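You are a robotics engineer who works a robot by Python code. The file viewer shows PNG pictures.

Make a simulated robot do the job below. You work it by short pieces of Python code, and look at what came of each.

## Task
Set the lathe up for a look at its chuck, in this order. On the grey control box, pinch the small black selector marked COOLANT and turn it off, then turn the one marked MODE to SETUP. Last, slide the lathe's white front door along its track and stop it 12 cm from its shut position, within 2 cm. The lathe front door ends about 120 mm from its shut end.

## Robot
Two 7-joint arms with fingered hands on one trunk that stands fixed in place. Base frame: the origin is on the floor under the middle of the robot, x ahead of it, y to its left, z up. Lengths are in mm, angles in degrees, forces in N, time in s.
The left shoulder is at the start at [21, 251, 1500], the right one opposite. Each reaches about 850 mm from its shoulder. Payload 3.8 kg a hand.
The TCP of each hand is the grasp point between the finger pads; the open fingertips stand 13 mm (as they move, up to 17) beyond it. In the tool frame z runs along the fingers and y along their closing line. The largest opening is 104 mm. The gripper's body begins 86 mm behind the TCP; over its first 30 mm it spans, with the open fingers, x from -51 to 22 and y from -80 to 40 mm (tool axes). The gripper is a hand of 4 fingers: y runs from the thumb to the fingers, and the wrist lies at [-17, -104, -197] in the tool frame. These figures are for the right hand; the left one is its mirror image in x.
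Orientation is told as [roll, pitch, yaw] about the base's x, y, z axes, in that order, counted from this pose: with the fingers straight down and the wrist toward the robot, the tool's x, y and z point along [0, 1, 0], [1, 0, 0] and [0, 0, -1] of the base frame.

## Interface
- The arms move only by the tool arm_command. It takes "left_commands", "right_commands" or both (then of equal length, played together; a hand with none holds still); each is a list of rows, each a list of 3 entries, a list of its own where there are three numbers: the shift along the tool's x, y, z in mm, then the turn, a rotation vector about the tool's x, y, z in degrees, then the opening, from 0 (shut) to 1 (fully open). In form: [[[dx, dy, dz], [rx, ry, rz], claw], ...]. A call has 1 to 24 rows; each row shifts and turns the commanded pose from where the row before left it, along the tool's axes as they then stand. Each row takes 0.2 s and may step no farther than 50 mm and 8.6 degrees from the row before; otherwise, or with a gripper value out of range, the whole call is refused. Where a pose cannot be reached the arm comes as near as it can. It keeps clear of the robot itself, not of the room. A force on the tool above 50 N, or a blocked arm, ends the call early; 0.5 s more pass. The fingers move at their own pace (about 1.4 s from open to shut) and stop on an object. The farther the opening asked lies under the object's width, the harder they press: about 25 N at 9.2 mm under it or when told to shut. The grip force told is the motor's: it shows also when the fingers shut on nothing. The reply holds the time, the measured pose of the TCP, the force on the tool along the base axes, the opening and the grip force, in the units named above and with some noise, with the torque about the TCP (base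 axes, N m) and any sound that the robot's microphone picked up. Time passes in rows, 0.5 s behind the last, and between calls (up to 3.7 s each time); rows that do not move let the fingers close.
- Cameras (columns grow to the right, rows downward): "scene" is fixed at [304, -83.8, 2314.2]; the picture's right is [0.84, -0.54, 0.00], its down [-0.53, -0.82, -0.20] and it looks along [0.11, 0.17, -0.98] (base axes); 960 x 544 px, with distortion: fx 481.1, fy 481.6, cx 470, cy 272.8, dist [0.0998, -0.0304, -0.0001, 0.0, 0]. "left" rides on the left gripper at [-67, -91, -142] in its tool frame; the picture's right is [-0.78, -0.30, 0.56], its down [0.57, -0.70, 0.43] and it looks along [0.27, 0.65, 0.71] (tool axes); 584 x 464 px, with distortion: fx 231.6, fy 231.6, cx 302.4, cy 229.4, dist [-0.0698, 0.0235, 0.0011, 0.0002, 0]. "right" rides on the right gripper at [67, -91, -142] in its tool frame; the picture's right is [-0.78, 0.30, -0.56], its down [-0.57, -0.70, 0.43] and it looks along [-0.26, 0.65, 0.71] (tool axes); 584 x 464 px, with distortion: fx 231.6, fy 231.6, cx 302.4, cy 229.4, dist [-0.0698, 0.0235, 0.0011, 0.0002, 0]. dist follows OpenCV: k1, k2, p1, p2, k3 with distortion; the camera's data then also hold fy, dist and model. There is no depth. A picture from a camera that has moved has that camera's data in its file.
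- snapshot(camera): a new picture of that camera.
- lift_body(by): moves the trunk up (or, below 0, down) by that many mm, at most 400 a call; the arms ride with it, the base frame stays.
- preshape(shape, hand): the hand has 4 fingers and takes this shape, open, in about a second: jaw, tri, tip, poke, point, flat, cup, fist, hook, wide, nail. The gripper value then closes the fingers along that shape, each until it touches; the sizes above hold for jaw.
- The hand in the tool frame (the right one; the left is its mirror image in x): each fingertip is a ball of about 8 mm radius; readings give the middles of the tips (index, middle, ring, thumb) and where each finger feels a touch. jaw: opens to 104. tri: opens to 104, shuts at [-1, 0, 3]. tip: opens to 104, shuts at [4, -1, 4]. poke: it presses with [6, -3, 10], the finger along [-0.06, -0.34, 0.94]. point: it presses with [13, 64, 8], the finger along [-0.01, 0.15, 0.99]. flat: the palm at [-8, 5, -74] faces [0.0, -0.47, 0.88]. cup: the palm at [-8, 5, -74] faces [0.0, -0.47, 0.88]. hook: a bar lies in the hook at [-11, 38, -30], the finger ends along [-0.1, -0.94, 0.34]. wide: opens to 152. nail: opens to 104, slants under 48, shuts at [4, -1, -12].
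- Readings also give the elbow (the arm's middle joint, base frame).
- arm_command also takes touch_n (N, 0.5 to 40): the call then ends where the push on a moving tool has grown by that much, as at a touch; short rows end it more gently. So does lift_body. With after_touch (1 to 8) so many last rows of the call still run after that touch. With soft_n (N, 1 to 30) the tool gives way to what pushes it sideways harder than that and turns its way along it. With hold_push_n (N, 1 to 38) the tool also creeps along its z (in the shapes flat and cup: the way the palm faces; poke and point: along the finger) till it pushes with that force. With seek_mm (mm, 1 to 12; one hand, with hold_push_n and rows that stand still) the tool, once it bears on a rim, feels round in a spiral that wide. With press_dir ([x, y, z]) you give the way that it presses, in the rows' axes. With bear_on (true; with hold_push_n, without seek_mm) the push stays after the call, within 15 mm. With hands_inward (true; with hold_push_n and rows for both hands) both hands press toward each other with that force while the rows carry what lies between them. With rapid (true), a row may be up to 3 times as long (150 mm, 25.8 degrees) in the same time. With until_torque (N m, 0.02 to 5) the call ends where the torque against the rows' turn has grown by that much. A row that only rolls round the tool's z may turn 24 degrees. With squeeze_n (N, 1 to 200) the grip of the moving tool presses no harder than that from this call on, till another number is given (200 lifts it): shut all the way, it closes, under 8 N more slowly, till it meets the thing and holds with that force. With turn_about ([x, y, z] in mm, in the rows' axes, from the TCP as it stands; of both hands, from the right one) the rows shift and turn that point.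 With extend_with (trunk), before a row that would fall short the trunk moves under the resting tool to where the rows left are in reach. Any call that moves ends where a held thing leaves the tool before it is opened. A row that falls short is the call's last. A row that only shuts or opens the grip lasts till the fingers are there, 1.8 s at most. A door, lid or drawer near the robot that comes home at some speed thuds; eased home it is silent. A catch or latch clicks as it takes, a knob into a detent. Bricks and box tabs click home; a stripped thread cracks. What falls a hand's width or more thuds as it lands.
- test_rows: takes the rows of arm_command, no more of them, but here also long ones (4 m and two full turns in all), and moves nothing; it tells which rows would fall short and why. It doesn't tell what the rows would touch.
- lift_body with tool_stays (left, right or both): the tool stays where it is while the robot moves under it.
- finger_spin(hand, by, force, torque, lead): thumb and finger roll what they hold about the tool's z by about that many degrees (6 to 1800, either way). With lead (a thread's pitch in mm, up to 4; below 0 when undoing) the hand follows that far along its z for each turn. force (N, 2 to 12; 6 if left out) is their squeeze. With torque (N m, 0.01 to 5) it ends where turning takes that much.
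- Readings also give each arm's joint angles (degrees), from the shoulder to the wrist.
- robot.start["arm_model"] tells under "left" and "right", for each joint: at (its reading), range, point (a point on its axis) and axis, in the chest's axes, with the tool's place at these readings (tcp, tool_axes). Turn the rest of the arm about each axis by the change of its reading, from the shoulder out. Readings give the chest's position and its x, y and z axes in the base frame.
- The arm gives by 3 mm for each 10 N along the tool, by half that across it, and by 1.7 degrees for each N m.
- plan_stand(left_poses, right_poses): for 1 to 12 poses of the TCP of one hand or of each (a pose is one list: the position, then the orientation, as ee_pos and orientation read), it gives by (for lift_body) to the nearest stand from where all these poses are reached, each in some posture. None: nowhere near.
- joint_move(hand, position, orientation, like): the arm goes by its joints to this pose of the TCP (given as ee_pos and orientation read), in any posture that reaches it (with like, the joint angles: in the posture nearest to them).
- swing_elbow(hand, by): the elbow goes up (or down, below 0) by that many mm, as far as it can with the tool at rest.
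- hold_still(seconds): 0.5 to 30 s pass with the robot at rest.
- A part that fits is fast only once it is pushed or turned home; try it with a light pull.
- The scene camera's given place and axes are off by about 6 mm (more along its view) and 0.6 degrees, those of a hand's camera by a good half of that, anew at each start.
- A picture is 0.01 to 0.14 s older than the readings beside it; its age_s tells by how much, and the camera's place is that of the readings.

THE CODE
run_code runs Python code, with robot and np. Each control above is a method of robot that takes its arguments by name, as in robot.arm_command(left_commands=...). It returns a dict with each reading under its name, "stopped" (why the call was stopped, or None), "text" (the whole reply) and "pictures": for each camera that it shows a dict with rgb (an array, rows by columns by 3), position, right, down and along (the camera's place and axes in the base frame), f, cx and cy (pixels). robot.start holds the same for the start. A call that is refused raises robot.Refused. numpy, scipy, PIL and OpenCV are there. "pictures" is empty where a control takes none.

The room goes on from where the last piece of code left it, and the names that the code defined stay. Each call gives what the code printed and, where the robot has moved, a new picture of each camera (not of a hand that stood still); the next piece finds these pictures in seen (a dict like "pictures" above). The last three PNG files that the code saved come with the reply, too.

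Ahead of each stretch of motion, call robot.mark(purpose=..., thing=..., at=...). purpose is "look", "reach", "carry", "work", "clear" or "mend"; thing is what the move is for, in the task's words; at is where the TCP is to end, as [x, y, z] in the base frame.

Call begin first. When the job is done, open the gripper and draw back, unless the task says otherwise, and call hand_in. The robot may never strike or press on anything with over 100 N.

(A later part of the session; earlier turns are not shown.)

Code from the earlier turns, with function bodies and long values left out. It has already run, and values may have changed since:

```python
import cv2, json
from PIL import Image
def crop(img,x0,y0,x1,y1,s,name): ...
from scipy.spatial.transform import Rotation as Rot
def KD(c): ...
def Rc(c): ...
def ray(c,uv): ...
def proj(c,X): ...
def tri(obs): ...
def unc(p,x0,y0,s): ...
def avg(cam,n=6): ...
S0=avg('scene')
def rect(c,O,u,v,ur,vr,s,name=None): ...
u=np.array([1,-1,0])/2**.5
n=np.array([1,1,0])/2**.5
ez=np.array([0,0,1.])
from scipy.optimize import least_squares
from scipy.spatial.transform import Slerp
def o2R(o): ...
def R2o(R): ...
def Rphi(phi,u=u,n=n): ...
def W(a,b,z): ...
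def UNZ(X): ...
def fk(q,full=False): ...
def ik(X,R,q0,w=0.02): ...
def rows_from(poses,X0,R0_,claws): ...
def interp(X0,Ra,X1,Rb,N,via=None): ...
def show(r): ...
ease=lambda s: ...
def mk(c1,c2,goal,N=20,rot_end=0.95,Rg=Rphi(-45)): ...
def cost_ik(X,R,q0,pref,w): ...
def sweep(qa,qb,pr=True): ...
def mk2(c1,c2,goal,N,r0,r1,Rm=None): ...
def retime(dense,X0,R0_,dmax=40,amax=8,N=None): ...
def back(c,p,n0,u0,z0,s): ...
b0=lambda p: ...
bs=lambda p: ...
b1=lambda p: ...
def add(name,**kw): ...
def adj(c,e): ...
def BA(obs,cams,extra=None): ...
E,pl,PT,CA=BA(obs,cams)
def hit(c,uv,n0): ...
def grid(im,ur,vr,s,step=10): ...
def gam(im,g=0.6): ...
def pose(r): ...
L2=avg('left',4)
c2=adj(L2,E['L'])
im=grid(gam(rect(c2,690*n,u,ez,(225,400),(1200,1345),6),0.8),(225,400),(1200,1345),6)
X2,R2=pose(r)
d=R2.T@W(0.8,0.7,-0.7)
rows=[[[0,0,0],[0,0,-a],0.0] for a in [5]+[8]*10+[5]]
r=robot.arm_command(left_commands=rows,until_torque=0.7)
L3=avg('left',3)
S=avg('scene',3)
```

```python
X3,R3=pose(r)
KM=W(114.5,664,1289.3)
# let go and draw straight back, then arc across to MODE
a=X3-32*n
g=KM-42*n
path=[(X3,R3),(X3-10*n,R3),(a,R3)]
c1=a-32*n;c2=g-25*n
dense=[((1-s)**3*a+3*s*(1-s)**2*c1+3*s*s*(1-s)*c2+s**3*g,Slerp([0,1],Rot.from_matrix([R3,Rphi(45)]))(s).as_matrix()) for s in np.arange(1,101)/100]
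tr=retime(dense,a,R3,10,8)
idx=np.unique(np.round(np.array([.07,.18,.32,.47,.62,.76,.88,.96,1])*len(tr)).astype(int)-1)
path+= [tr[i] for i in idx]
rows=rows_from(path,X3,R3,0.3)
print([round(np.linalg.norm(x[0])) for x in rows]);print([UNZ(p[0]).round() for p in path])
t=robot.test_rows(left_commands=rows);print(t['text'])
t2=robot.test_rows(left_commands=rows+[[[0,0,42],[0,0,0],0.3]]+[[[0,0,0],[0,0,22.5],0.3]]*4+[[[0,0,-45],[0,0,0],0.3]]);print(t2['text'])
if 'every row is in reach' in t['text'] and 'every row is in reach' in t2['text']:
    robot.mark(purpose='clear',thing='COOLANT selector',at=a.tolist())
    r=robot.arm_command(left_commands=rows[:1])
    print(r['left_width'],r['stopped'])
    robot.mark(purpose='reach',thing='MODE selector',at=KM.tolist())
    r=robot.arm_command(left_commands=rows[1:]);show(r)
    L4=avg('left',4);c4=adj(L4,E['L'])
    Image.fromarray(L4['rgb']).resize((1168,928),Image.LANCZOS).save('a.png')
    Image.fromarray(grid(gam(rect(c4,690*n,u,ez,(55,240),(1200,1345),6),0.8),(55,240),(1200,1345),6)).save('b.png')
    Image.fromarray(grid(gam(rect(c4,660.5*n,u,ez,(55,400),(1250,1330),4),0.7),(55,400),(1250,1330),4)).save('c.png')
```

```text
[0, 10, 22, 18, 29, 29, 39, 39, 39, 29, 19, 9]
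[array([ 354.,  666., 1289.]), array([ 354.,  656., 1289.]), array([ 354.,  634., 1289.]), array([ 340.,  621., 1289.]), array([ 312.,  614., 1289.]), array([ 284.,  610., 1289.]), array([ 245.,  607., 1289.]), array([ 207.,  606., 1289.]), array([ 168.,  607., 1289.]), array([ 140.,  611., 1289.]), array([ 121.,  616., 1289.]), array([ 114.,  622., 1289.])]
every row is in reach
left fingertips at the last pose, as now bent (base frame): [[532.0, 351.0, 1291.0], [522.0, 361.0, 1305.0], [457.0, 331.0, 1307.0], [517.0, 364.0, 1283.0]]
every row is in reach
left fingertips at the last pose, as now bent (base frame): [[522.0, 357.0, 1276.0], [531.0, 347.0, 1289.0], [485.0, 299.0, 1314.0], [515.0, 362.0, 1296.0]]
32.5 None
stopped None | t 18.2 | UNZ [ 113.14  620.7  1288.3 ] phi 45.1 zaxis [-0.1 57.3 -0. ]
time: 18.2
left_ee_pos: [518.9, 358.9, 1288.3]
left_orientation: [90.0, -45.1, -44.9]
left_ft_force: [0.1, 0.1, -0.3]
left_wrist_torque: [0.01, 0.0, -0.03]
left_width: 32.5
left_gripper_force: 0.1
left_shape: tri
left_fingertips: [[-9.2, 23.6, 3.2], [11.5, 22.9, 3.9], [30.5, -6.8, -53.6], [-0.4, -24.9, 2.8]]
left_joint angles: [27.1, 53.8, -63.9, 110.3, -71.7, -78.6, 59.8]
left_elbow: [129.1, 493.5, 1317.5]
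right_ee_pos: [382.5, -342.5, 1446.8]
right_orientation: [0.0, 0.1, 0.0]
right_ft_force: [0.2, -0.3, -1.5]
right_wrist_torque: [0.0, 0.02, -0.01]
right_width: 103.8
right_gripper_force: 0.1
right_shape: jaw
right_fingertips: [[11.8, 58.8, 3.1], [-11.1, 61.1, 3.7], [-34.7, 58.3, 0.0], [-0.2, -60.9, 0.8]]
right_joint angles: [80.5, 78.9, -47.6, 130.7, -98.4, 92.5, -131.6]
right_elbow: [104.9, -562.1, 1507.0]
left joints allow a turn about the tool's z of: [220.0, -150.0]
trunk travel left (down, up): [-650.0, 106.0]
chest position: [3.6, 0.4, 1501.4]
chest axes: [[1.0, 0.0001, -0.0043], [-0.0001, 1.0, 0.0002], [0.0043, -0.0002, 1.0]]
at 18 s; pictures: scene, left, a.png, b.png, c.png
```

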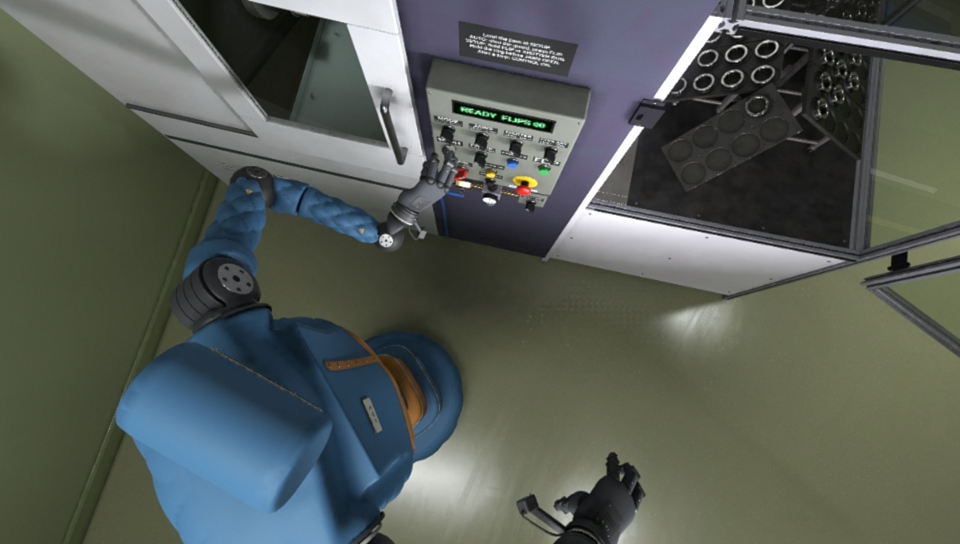

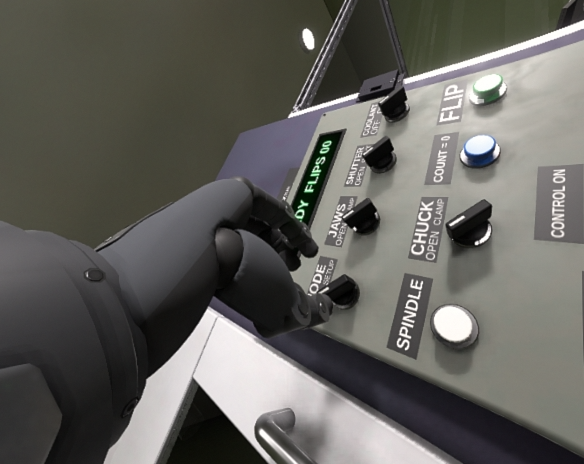

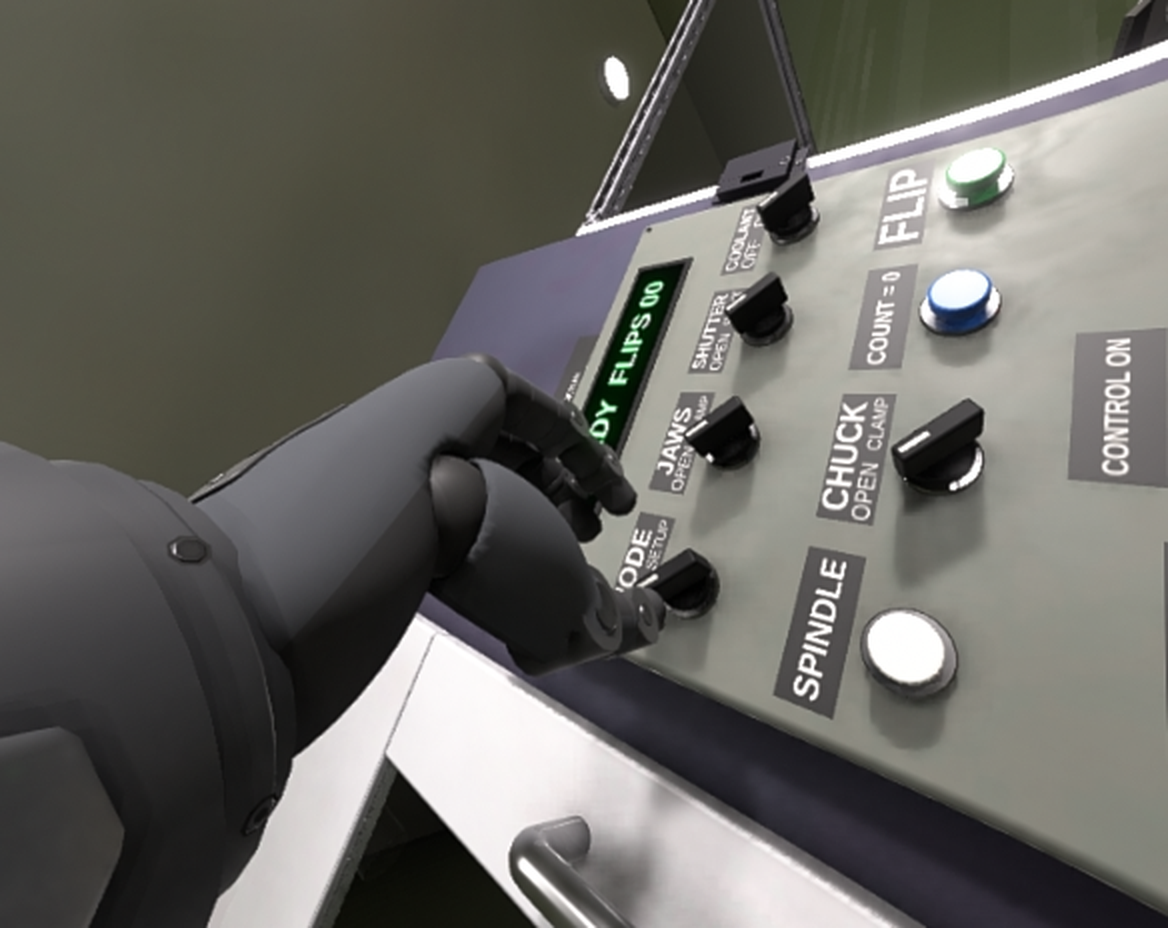

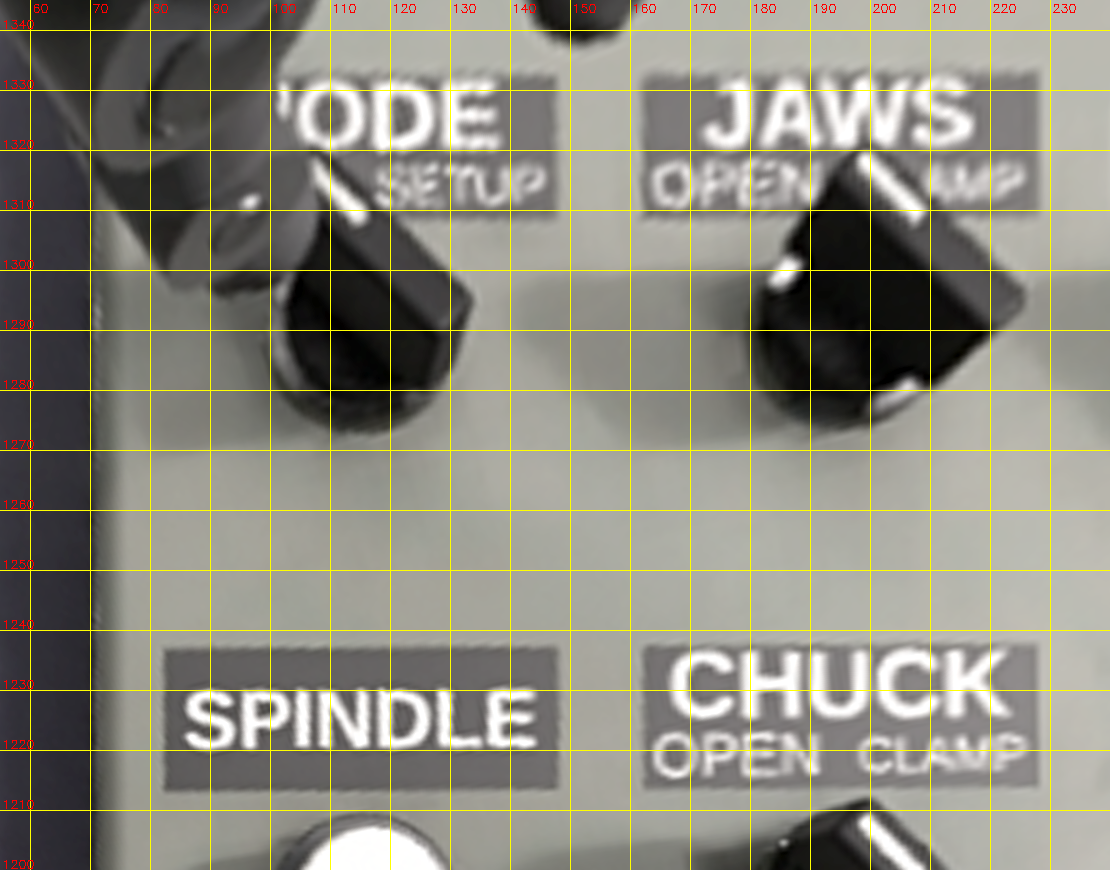

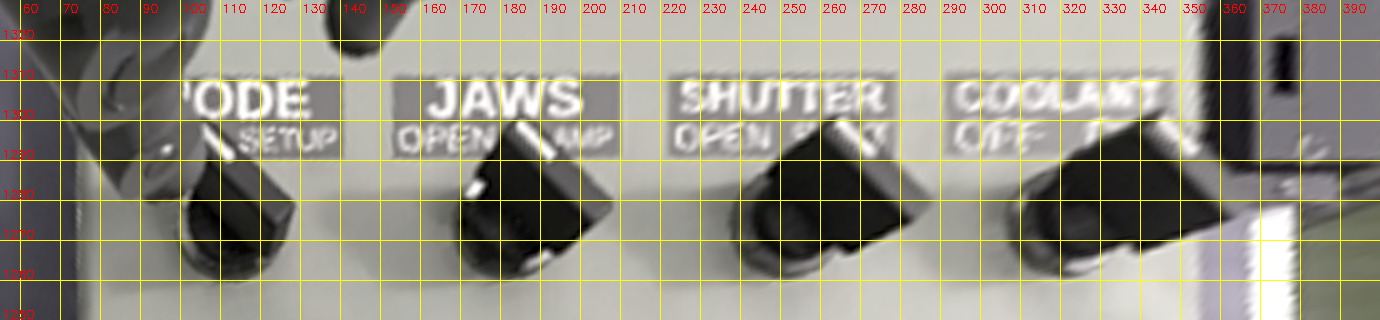

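```python
X4,R4=pose(r)
KM=W(115,665,1288.4)
path=[(X4+(KM-X4-((KM-X4)@n)*n)*min(1,2*s)+((KM-X4)@n)*n*s,R4) for s in (0.3,0.62,0.87,1.0)]
robot.mark(purpose='reach',thing='MODE selector',at=KM.tolist())
r=robot.arm_command(left_commands=rows_from(path,X4,R4,[0.3,0.3,0.27,0.22])+[[[0,0,0],[0,0,0],0.0]],squeeze_n=20);show(r)
Fv=np.linalg.norm(r['left_ft_force'])
if r['stopped'] is None and 4<r['left_width']<10 and Fv<6:
    robot.mark(purpose='work',thing='MODE selector',at=KM.tolist())
    rows=[[[0,0,0],[0,0,a],0.0] for a in [5]+[8]*10+[5]]
    r=robot.arm_command(left_commands=rows,until_torque=0.7);show(r)
L5=avg('left',3)
S5=avg('scene',4);crop(S5['rgb'],340,40,610,230,4,'b.png')
```

```text
stopped None | t 20.9 | UNZ [ 115.05  666.45 1289.2 ] phi 44.9 zaxis [-0.07 57.3   0.07]
time: 20.9
left_ee_pos: [552.6, 389.9, 1289.2]
left_orientation: [90.1, -44.9, -45.0]
left_ft_force: [-0.4, -0.7, 0.9]
left_wrist_torque: [0.05, 0.05, -0.02]
left_width: 2.0
left_gripper_force: 20.1
left_shape: tri
left_fingertips: [[-7.9, 10.1, 3.5], [11.6, 10.1, 3.6], [29.8, -7.2, -58.7], [-0.4, -10.2, 2.9]]
left_touch: [[-8.0, 4.4, 3.9], [11.3, 5.2, 4.2], -, [-0.6, -3.7, 2.3]]
left_joint angles: [29.7, 54.1, -62.1, 103.2, -70.5, -73.4, 65.2]
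left_elbow: [143.1, 496.6, 1323.3]
right_ee_pos: [382.6, -342.6, 1446.7]
right_orientation: [0.0, 0.1, 0.0]
right_ft_force: [0.0, -0.1, 0.3]
right_wrist_torque: [-0.01, 0.0, 0.02]
right_width: 103.8
right_gripper_force: 0.1
right_shape: jaw
right_fingertips: [[11.8, 58.8, 3.1], [-11.1, 61.1, 3.7], [-34.7, 58.3, 0.0], [-0.2, -60.9, 0.8]]
right_joint angles: [80.5, 78.9, -47.6, 130.7, -98.4, 92.5, -131.6]
right_elbow: [104.9, -562.1, 1507.0]
left joints allow a turn about the tool's z of: [220.0, -140.0]
trunk travel left (down, up): [-650.0, 106.0]
chest position: [3.9, 0.3, 1501.4]
chest axes: [[1.0, 0.0, -0.0044], [0.0, 1.0, 0.0003], [0.0044, -0.0003, 1.0]]
at 21 s; pictures: scene, left, b.png
```

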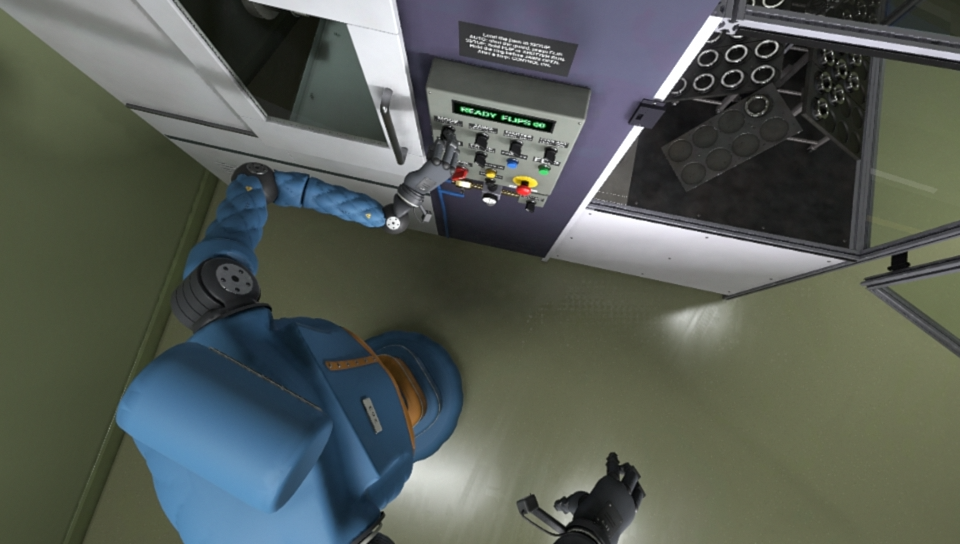

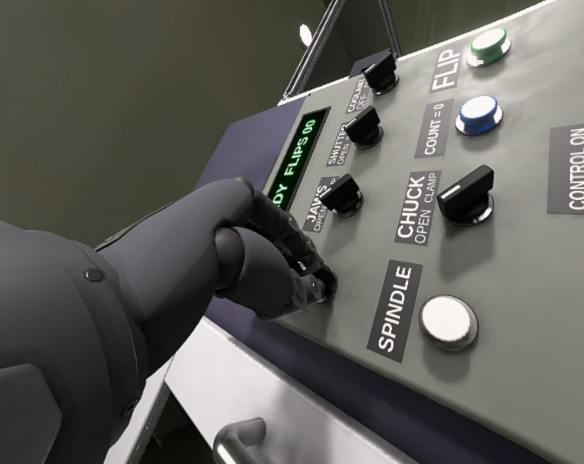

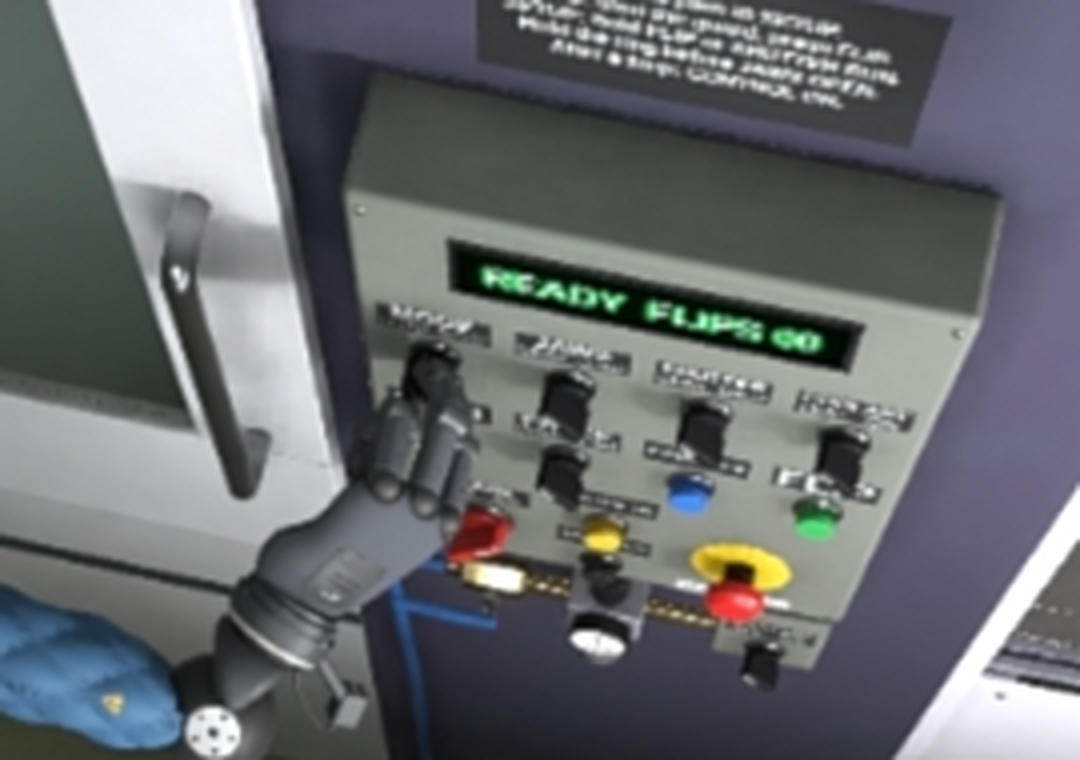

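```python
Image.fromarray(np.hstack([cv2.resize(gam(c['rgb'][230:330,270:360],0.6),None,fx=6,fy=6,interpolation=cv2.INTER_CUBIC) for c in (L3,L5)])).save('a.png')
robot.mark(purpose='work',thing='MODE selector',at=KM.tolist())
rows=[[[0,0,0],[0,0,a],0.0] for a in [5]+[8]*10+[5]]
t=robot.test_rows(left_commands=rows);print(t['text'])
if 'every row is in reach' in t['text']:
    r=robot.arm_command(left_commands=rows,until_torque=0.7);show(r)
L6=avg('left',3)
S6=avg('scene',4);crop(S6['rgb'],340,40,610,230,4,'b.png')
```

```text
every row is in reach
left fingertips at the last pose, as now bent (base frame): [[557.0, 390.0, 1277.0], [566.0, 381.0, 1290.0], [523.0, 335.0, 1316.0], [550.0, 396.0, 1296.0]]
stopped None | t 23.7 | UNZ [ 113.91  664.89 1288.8 ] phi -45.2 zaxis [-0.  57.3 -0. ]
time: 23.7
left_ee_pos: [550.7, 389.6, 1288.8]
left_orientation: [90.0, 45.2, -45.0]
left_ft_force: [-2.4, 2.1, 0.0]
left_wrist_torque: [-0.03, 0.04, 0.01]
left_width: 2.0
left_gripper_force: 20.5
left_shape: tri
left_fingertips: [[-7.9, 10.1, 3.5], [10.5, 8.3, 3.7], [29.6, -3.9, -63.4], [-0.4, -10.2, 2.9]]
left_touch: [[-7.8, 5.2, 3.9], [10.6, 3.5, 3.5], -, [-0.1, -5.1, 2.5]]
left_joint angles: [57.5, 61.7, -74.4, 118.3, 5.4, -72.0, -42.2]
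left_elbow: [175.6, 525.4, 1411.3]
right_ee_pos: [382.5, -342.0, 1446.8]
right_orientation: [0.0, 0.1, 0.0]
right_ft_force: [0.2, 0.3, 0.5]
right_wrist_torque: [0.01, 0.0, -0.03]
right_width: 103.8
right_gripper_force: 0.0
right_shape: jaw
right_fingertips: [[11.8, 58.8, 3.1], [-11.1, 61.1, 3.7], [-34.7, 58.3, 0.0], [-0.2, -60.9, 0.8]]
right_joint angles: [80.6, 78.8, -47.5, 130.6, -98.3, 92.7, -131.6]
right_elbow: [106.6, -565.4, 1505.4]
left joints allow a turn about the tool's z of: [130.0, -230.0]
trunk travel left (down, up): [-650.0, 106.0]
chest position: [3.9, 0.7, 1499.1]
chest axes: [[1.0, 0.0001, -0.0043], [-0.0001, 1.0, -0.0002], [0.0043, 0.0002, 1.0]]
heard: click
at 24 s; pictures: scene, left, a.png, b.png
```

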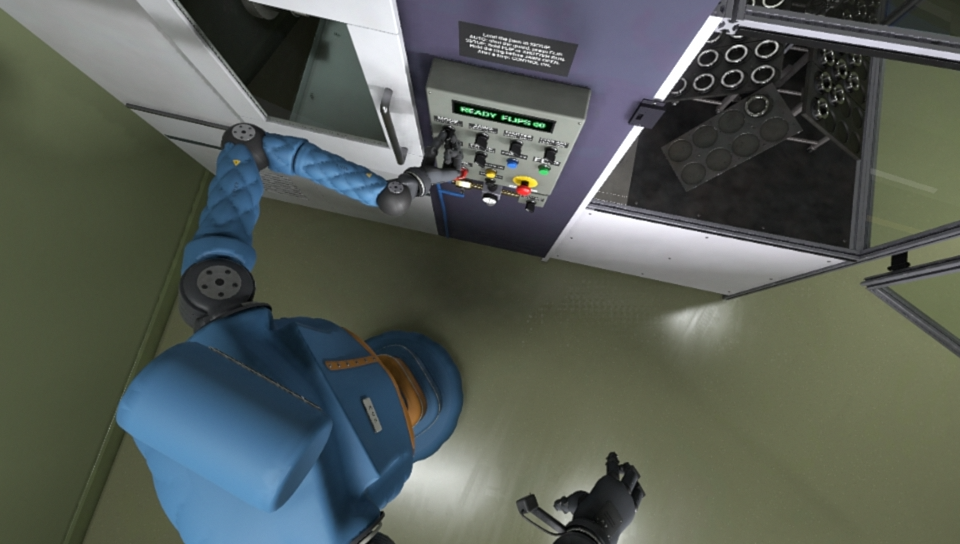

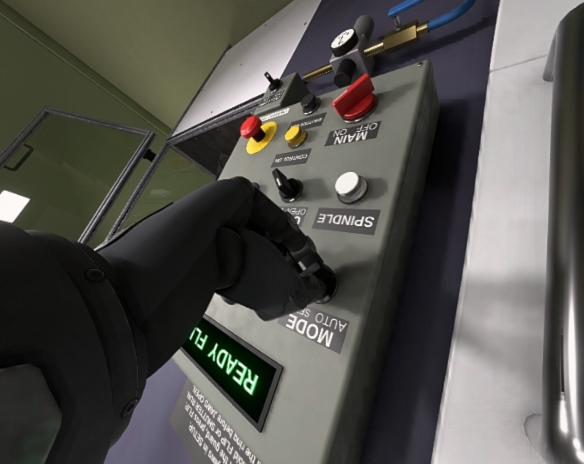

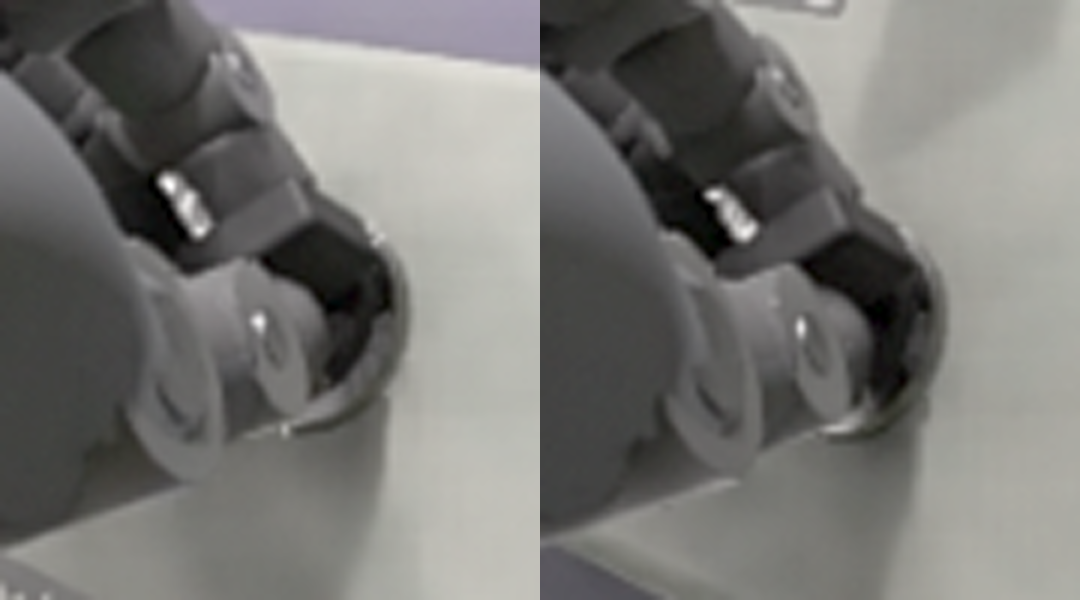

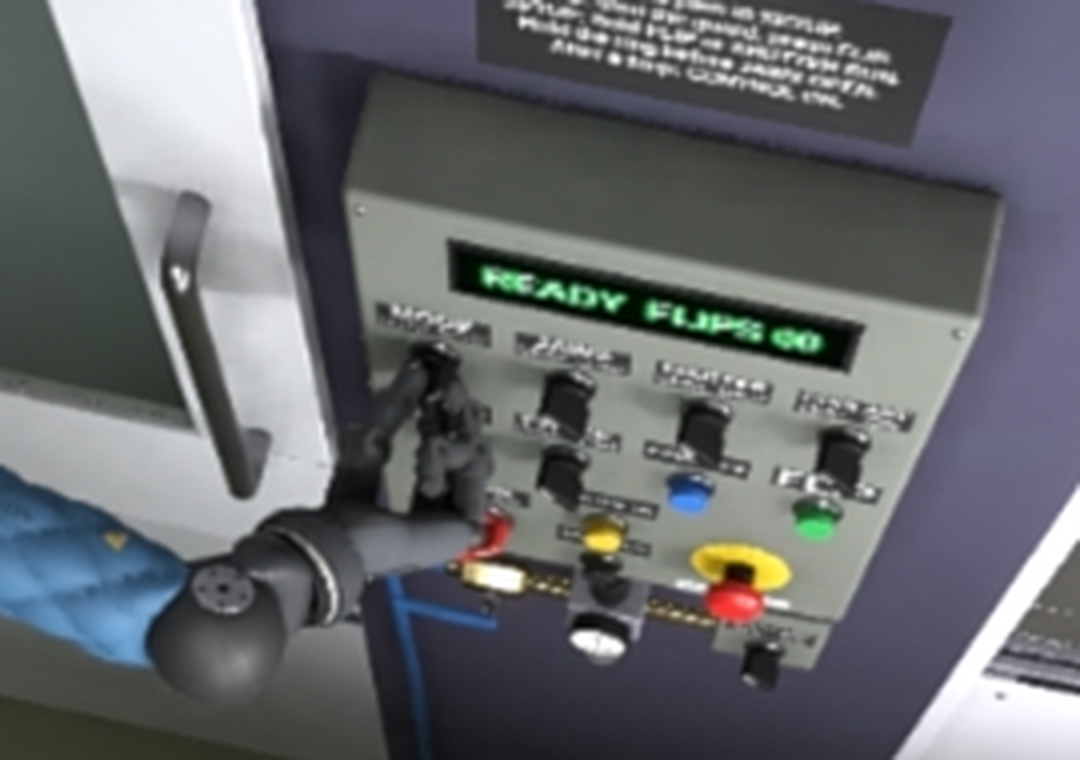

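```python
crop(gam(L4['rgb'],0.8),230,384,350,464,8,'a.png')
crop(gam(L5['rgb'],0.8),190,394,310,464,8,'b.png')
crop(gam(L6['rgb'],0.7),400,0,584,464,3,'c.png')
```

```text
at 24 s; pictures: a.png, b.png, c.png
```

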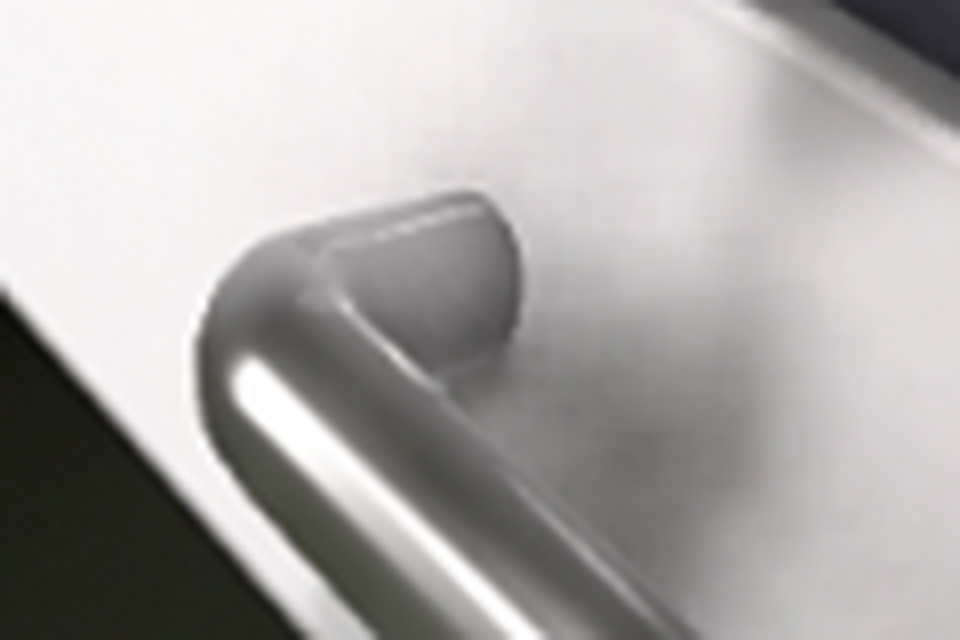

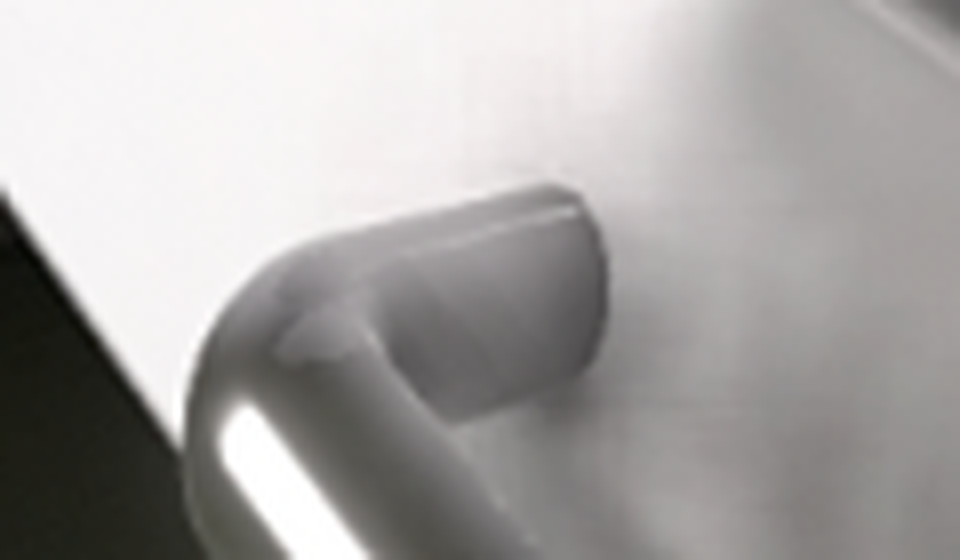

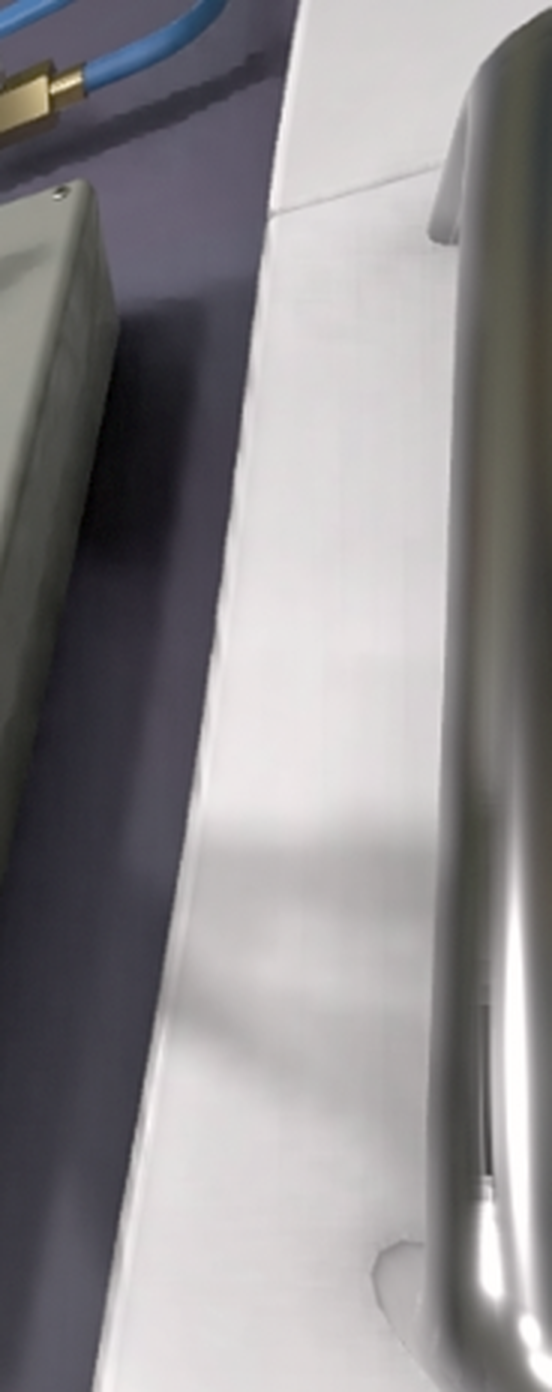

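```python
c5=adj(L5,E['L']);c6=adj(L6,E['L']);cS=adj(S0,E['S']);c0=CA['L0']
ed=[(c4,unc((250,497),230,384,8),-1),(c4,unc((370,632),230,384,8),-1),(c4,unc((520,470),230,384,8),1),(c4,unc((690,630),230,384,8),1),
(c5,unc((470,450),190,394,8),1),(c5,unc((540,550),190,394,8),1),
(c6,unc((456,300),400,0,3),1),(c6,unc((443,700),400,0,3),1),(c6,unc((428,1100),400,0,3),1),
(c0,unc((400,352),220,200,5),1),(c0,unc((600,457),220,200,5),1),(c0,unc((420,418),220,200,5),-1),(c0,unc((620,510),220,200,5),-1)]
def f(x):
    o_=[]
    for c,uv,sg in ed:
        o,d=ray(c,uv);o2=UNZ(o)[:2];d2=UNZ(d)[:2];d2/=np.linalg.norm(d2)
        v=x[:2]-o2;o_.append((d2[0]*v[1]-d2[1]*v[0])-sg*x[2])
    return np.array(o_)
s=least_squares(f,[-30,670,12]);print('handle u,n,r',s.x,s.fun)
HB=s.x
print('top post foot',[ (lambda t:(UNZ(t[0]),t[1]))(tri(o)) for o in ([(c4,unc((465,280),230,384,8)),(c5,unc((545,290),190,394,8)),(cS,unc((240,460),340,0,5))],)])
print('seam at door edge low',(lambda t:(UNZ(t[0]),t[1]))(tri([(c6,unc((272,214),400,0,3)),(cS,unc((415,783),340,0,5))])))
print('seam at door edge high',(lambda t:(UNZ(t[0]),t[1]))(tri([(c4,unc((437,632),0,0,2)),(cS,unc((292,173),340,0,5))])))
print('window corner',(lambda t:(UNZ(t[0]),t[1]))(tri([(c4,unc((387,754),0,0,2)),(cS,unc((33,120),340,0,5))])))
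print('handle bottom',(lambda t:(UNZ(t[0]),t[1]))(tri([(cS,unc((303,808),340,0,5)),(c0,unc((665,508),220,200,5))])))
print('door corner',(lambda t:(UNZ(t[0]),t[1]))(tri([(cS,unc((443,903),340,0,5)),(c0,unc((753,480),220,200,5))])))
Image.fromarray(grid(rect(adj(S5,E['S']),735*n,u,ez,(-800,150),(600,1700),1.0),(-800,150),(600,1700),1.0,100)).save('a.png')
crop(S0['rgb'],405,150,465,250,10,'b.png')
```

```text
handle u,n,r [-30.09 682.97   9.14] [-0.66 -0.78  0.38  0.37  0.5  -0.28  0.69  0.23 -0.04 -0.79 -1.12  0.82  0.55]
top post foot [(array([ -30.02,  724.89, 1326.58]), array([0.79, 0.56, 1.  ]))]
seam at door edge low (array([  19.32,  728.73, 1019.61]), array([0.73, 0.73]))
seam at door edge high (array([  19.29,  729.54, 1517.39]), array([0.26, 0.26]))
window corner (array([ -78.71,  729.47, 1514.93]), array([0.49, 0.49]))
handle bottom (array([ -29.49,  682.3 , 1058.39]), array([0.51, 0.51]))
door corner (array([ 19.27, 735.79, 827.88]), array([0.32, 0.32]))
at 24 s; pictures: a.png, b.png
```

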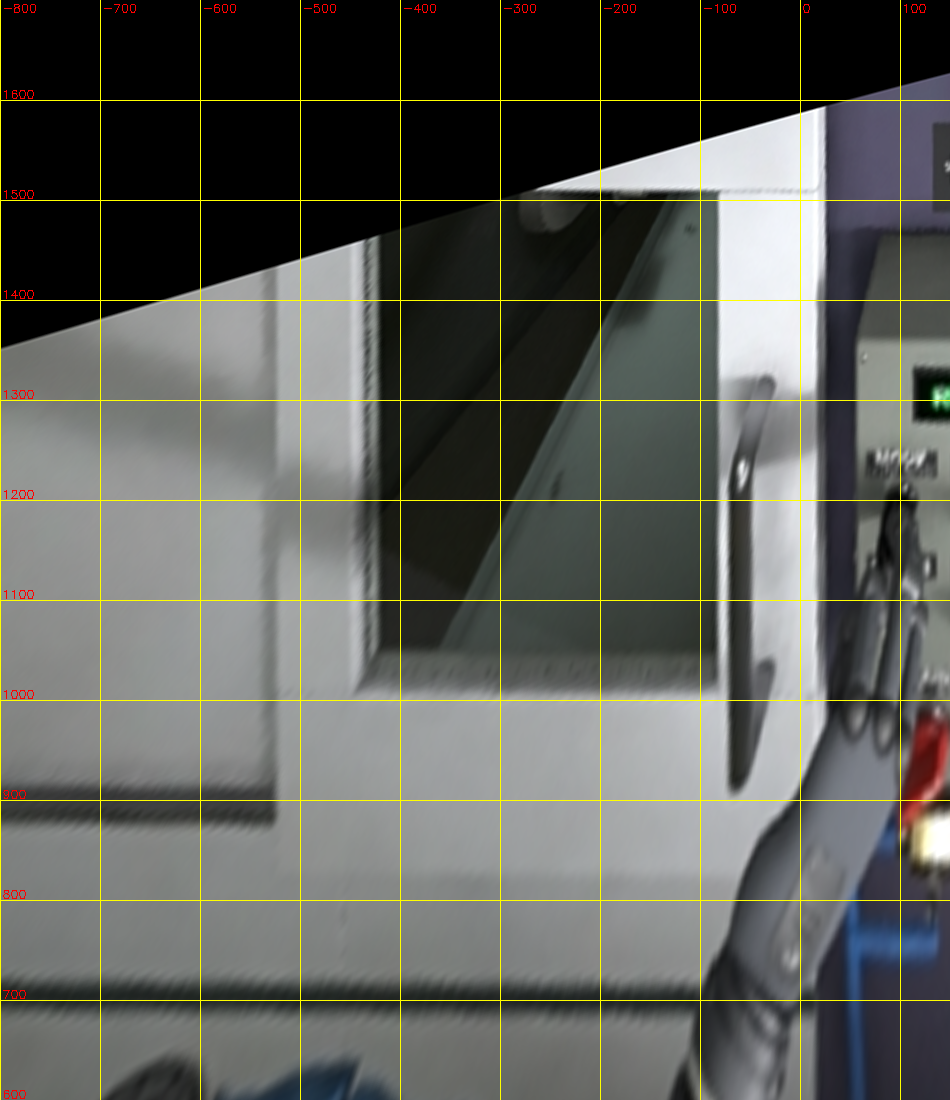

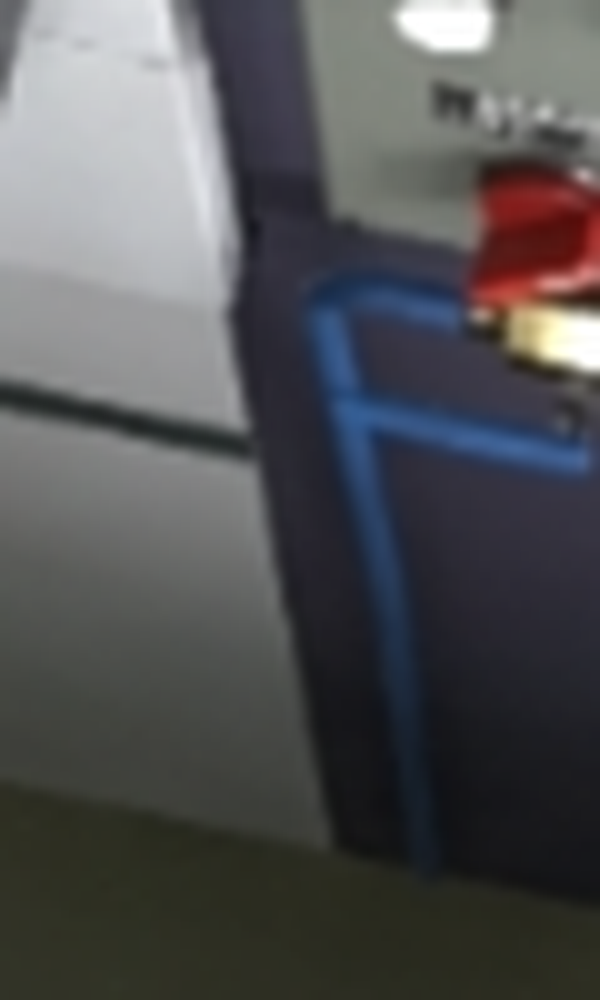

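```python
print('lower panel edge', [UNZ(hit(cS,unc(p,405,150,10),770)) for p in [(232,320),(255,450),(335,850)]])
X6,R6=pose(r)
H=W(-30,684,1255)
a=X6-30*n
b=H-36*n
c1=a-38*n;c2=b-52*n
sl=Slerp([0,1],Rot.from_matrix([R6,Rphi(0)]))
dense=[((1-s)**3*a+3*s*(1-s)**2*c1+3*s*s*(1-s)*c2+s**3*b,sl(np.clip((s-0.05)/0.85,0,1)).as_matrix()) for s in np.arange(1,101)/100]
tr=retime(dense,a,R6,26,7)
path=[(X6-10*n,R6),(a,R6)]+tr+[(H-19*n,Rphi(0)),(H-6*n,Rphi(0)),(H,Rphi(0))]
cl=[0.3,0.3]+list(np.interp(np.arange(len(tr)),[0,len(tr)*0.6],[0.35,0.55]))+[0.55]*3
rows=rows_from(path,X6,R6,cl)
for p in path:print(UNZ(p[0]).round())
t=robot.test_rows(left_commands=rows+[[[0,-30,0],[0,0,0],0.55]]*4+[[[0,0,-40],[0,0,0],0.55]]*3);print(t['text'])
t1=robot.test_rows(left_commands=rows);print(t1['text'])
if 'every row is in reach' in t['text'] and 'every row is in reach' in t1['text']:
    robot.mark(purpose='clear',thing='MODE selector',at=a.tolist())
    r=robot.arm_command(left_commands=[[[0,0,0],[0,0,0],0.3]]);print(r['left_width'],r['stopped'])
    robot.mark(purpose='reach',thing="lathe front door's handle",at=H.tolist())
    r=robot.arm_command(left_commands=rows);show(r)
    L7=avg('left',4);c7=adj(L7,E['L'])
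    Image.fromarray(gam(L7['rgb'],0.8)).resize((1168,928),Image.LANCZOS).save('a.png')
    S7=avg('scene',4);crop(S7['rgb'],340,40,610,230,4,'b.png')
```

```text
lower panel edge [array([  1.41, 770.  , 725.67]), array([  0.14, 770.  , 600.62]), array([ -0.38, 770.  ,  69.67])]
[ 114.  655. 1289.]
[ 114.  635. 1289.]
[ 106.  621. 1287.]
[  88.  613. 1283.]
[  66.  608. 1277.]
[  42.  608. 1272.]
[  19.  610. 1266.]
[  -4.  617. 1261.]
[ -21.  628. 1257.]
[ -30.  648. 1255.]
[ -30.  665. 1255.]
[ -30.  678. 1255.]
[ -30.  684. 1255.]
every row is in reach
left fingertips at the last pose, as now bent (base frame): [[305.0, 499.0, 1245.0], [303.0, 501.0, 1264.0], [247.0, 461.0, 1283.0], [290.0, 512.0, 1253.0]]
every row is in reach
left fingertips at the last pose, as now bent (base frame): [[475.0, 499.0, 1246.0], [473.0, 501.0, 1265.0], [417.0, 461.0, 1284.0], [460.0, 513.0, 1254.0]]
31.6 None
stopped None | t 28.3 | UNZ [ -29.34  683.98 1253.8 ] phi 0.3 zaxis [-0.1 57.3  0.1]
time: 28.3
left_ee_pos: [462.9, 504.4, 1253.8]
left_orientation: [90.1, -0.3, -44.9]
left_ft_force: [0.0, 0.5, -0.6]
left_wrist_torque: [0.02, -0.02, 0.01]
left_width: 55.6
left_gripper_force: 0.0
left_shape: tri
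left_fingertips: [[-9.5, 36.4, 3.8], [11.0, 36.0, 4.0], [30.5, -6.7, -54.0], [-0.2, -36.8, 3.1]]
left_joint angles: [31.8, 85.2, -76.1, 117.2, -55.6, -58.0, 44.3]
left_elbow: [57.3, 566.9, 1454.0]
right_ee_pos: [382.2, -342.0, 1447.0]
right_orientation: [0.0, 0.1, 0.0]
right_ft_force: [-0.2, 0.3, 0.0]
right_wrist_torque: [0.0, 0.0, 0.06]
right_width: 103.8
right_gripper_force: 0.0
right_shape: jaw
right_fingertips: [[11.8, 58.8, 3.1], [-11.1, 61.1, 3.7], [-34.7, 58.3, 0.0], [-0.2, -60.9, 0.8]]
right_joint angles: [80.5, 78.9, -47.5, 130.6, -98.4, 92.5, -131.6]
right_elbow: [106.6, -565.4, 1505.4]
left joints allow a turn about the tool's z of: [140.0, -210.0]
trunk travel left (down, up): [-650.0, 106.0]
chest position: [3.4, -0.5, 1499.8]
chest axes: [[1.0, 0.0, -0.004], [0.0, 1.0, -0.0002], [0.004, 0.0002, 1.0]]
at 28 s; pictures: scene, left, a.png, b.png
```

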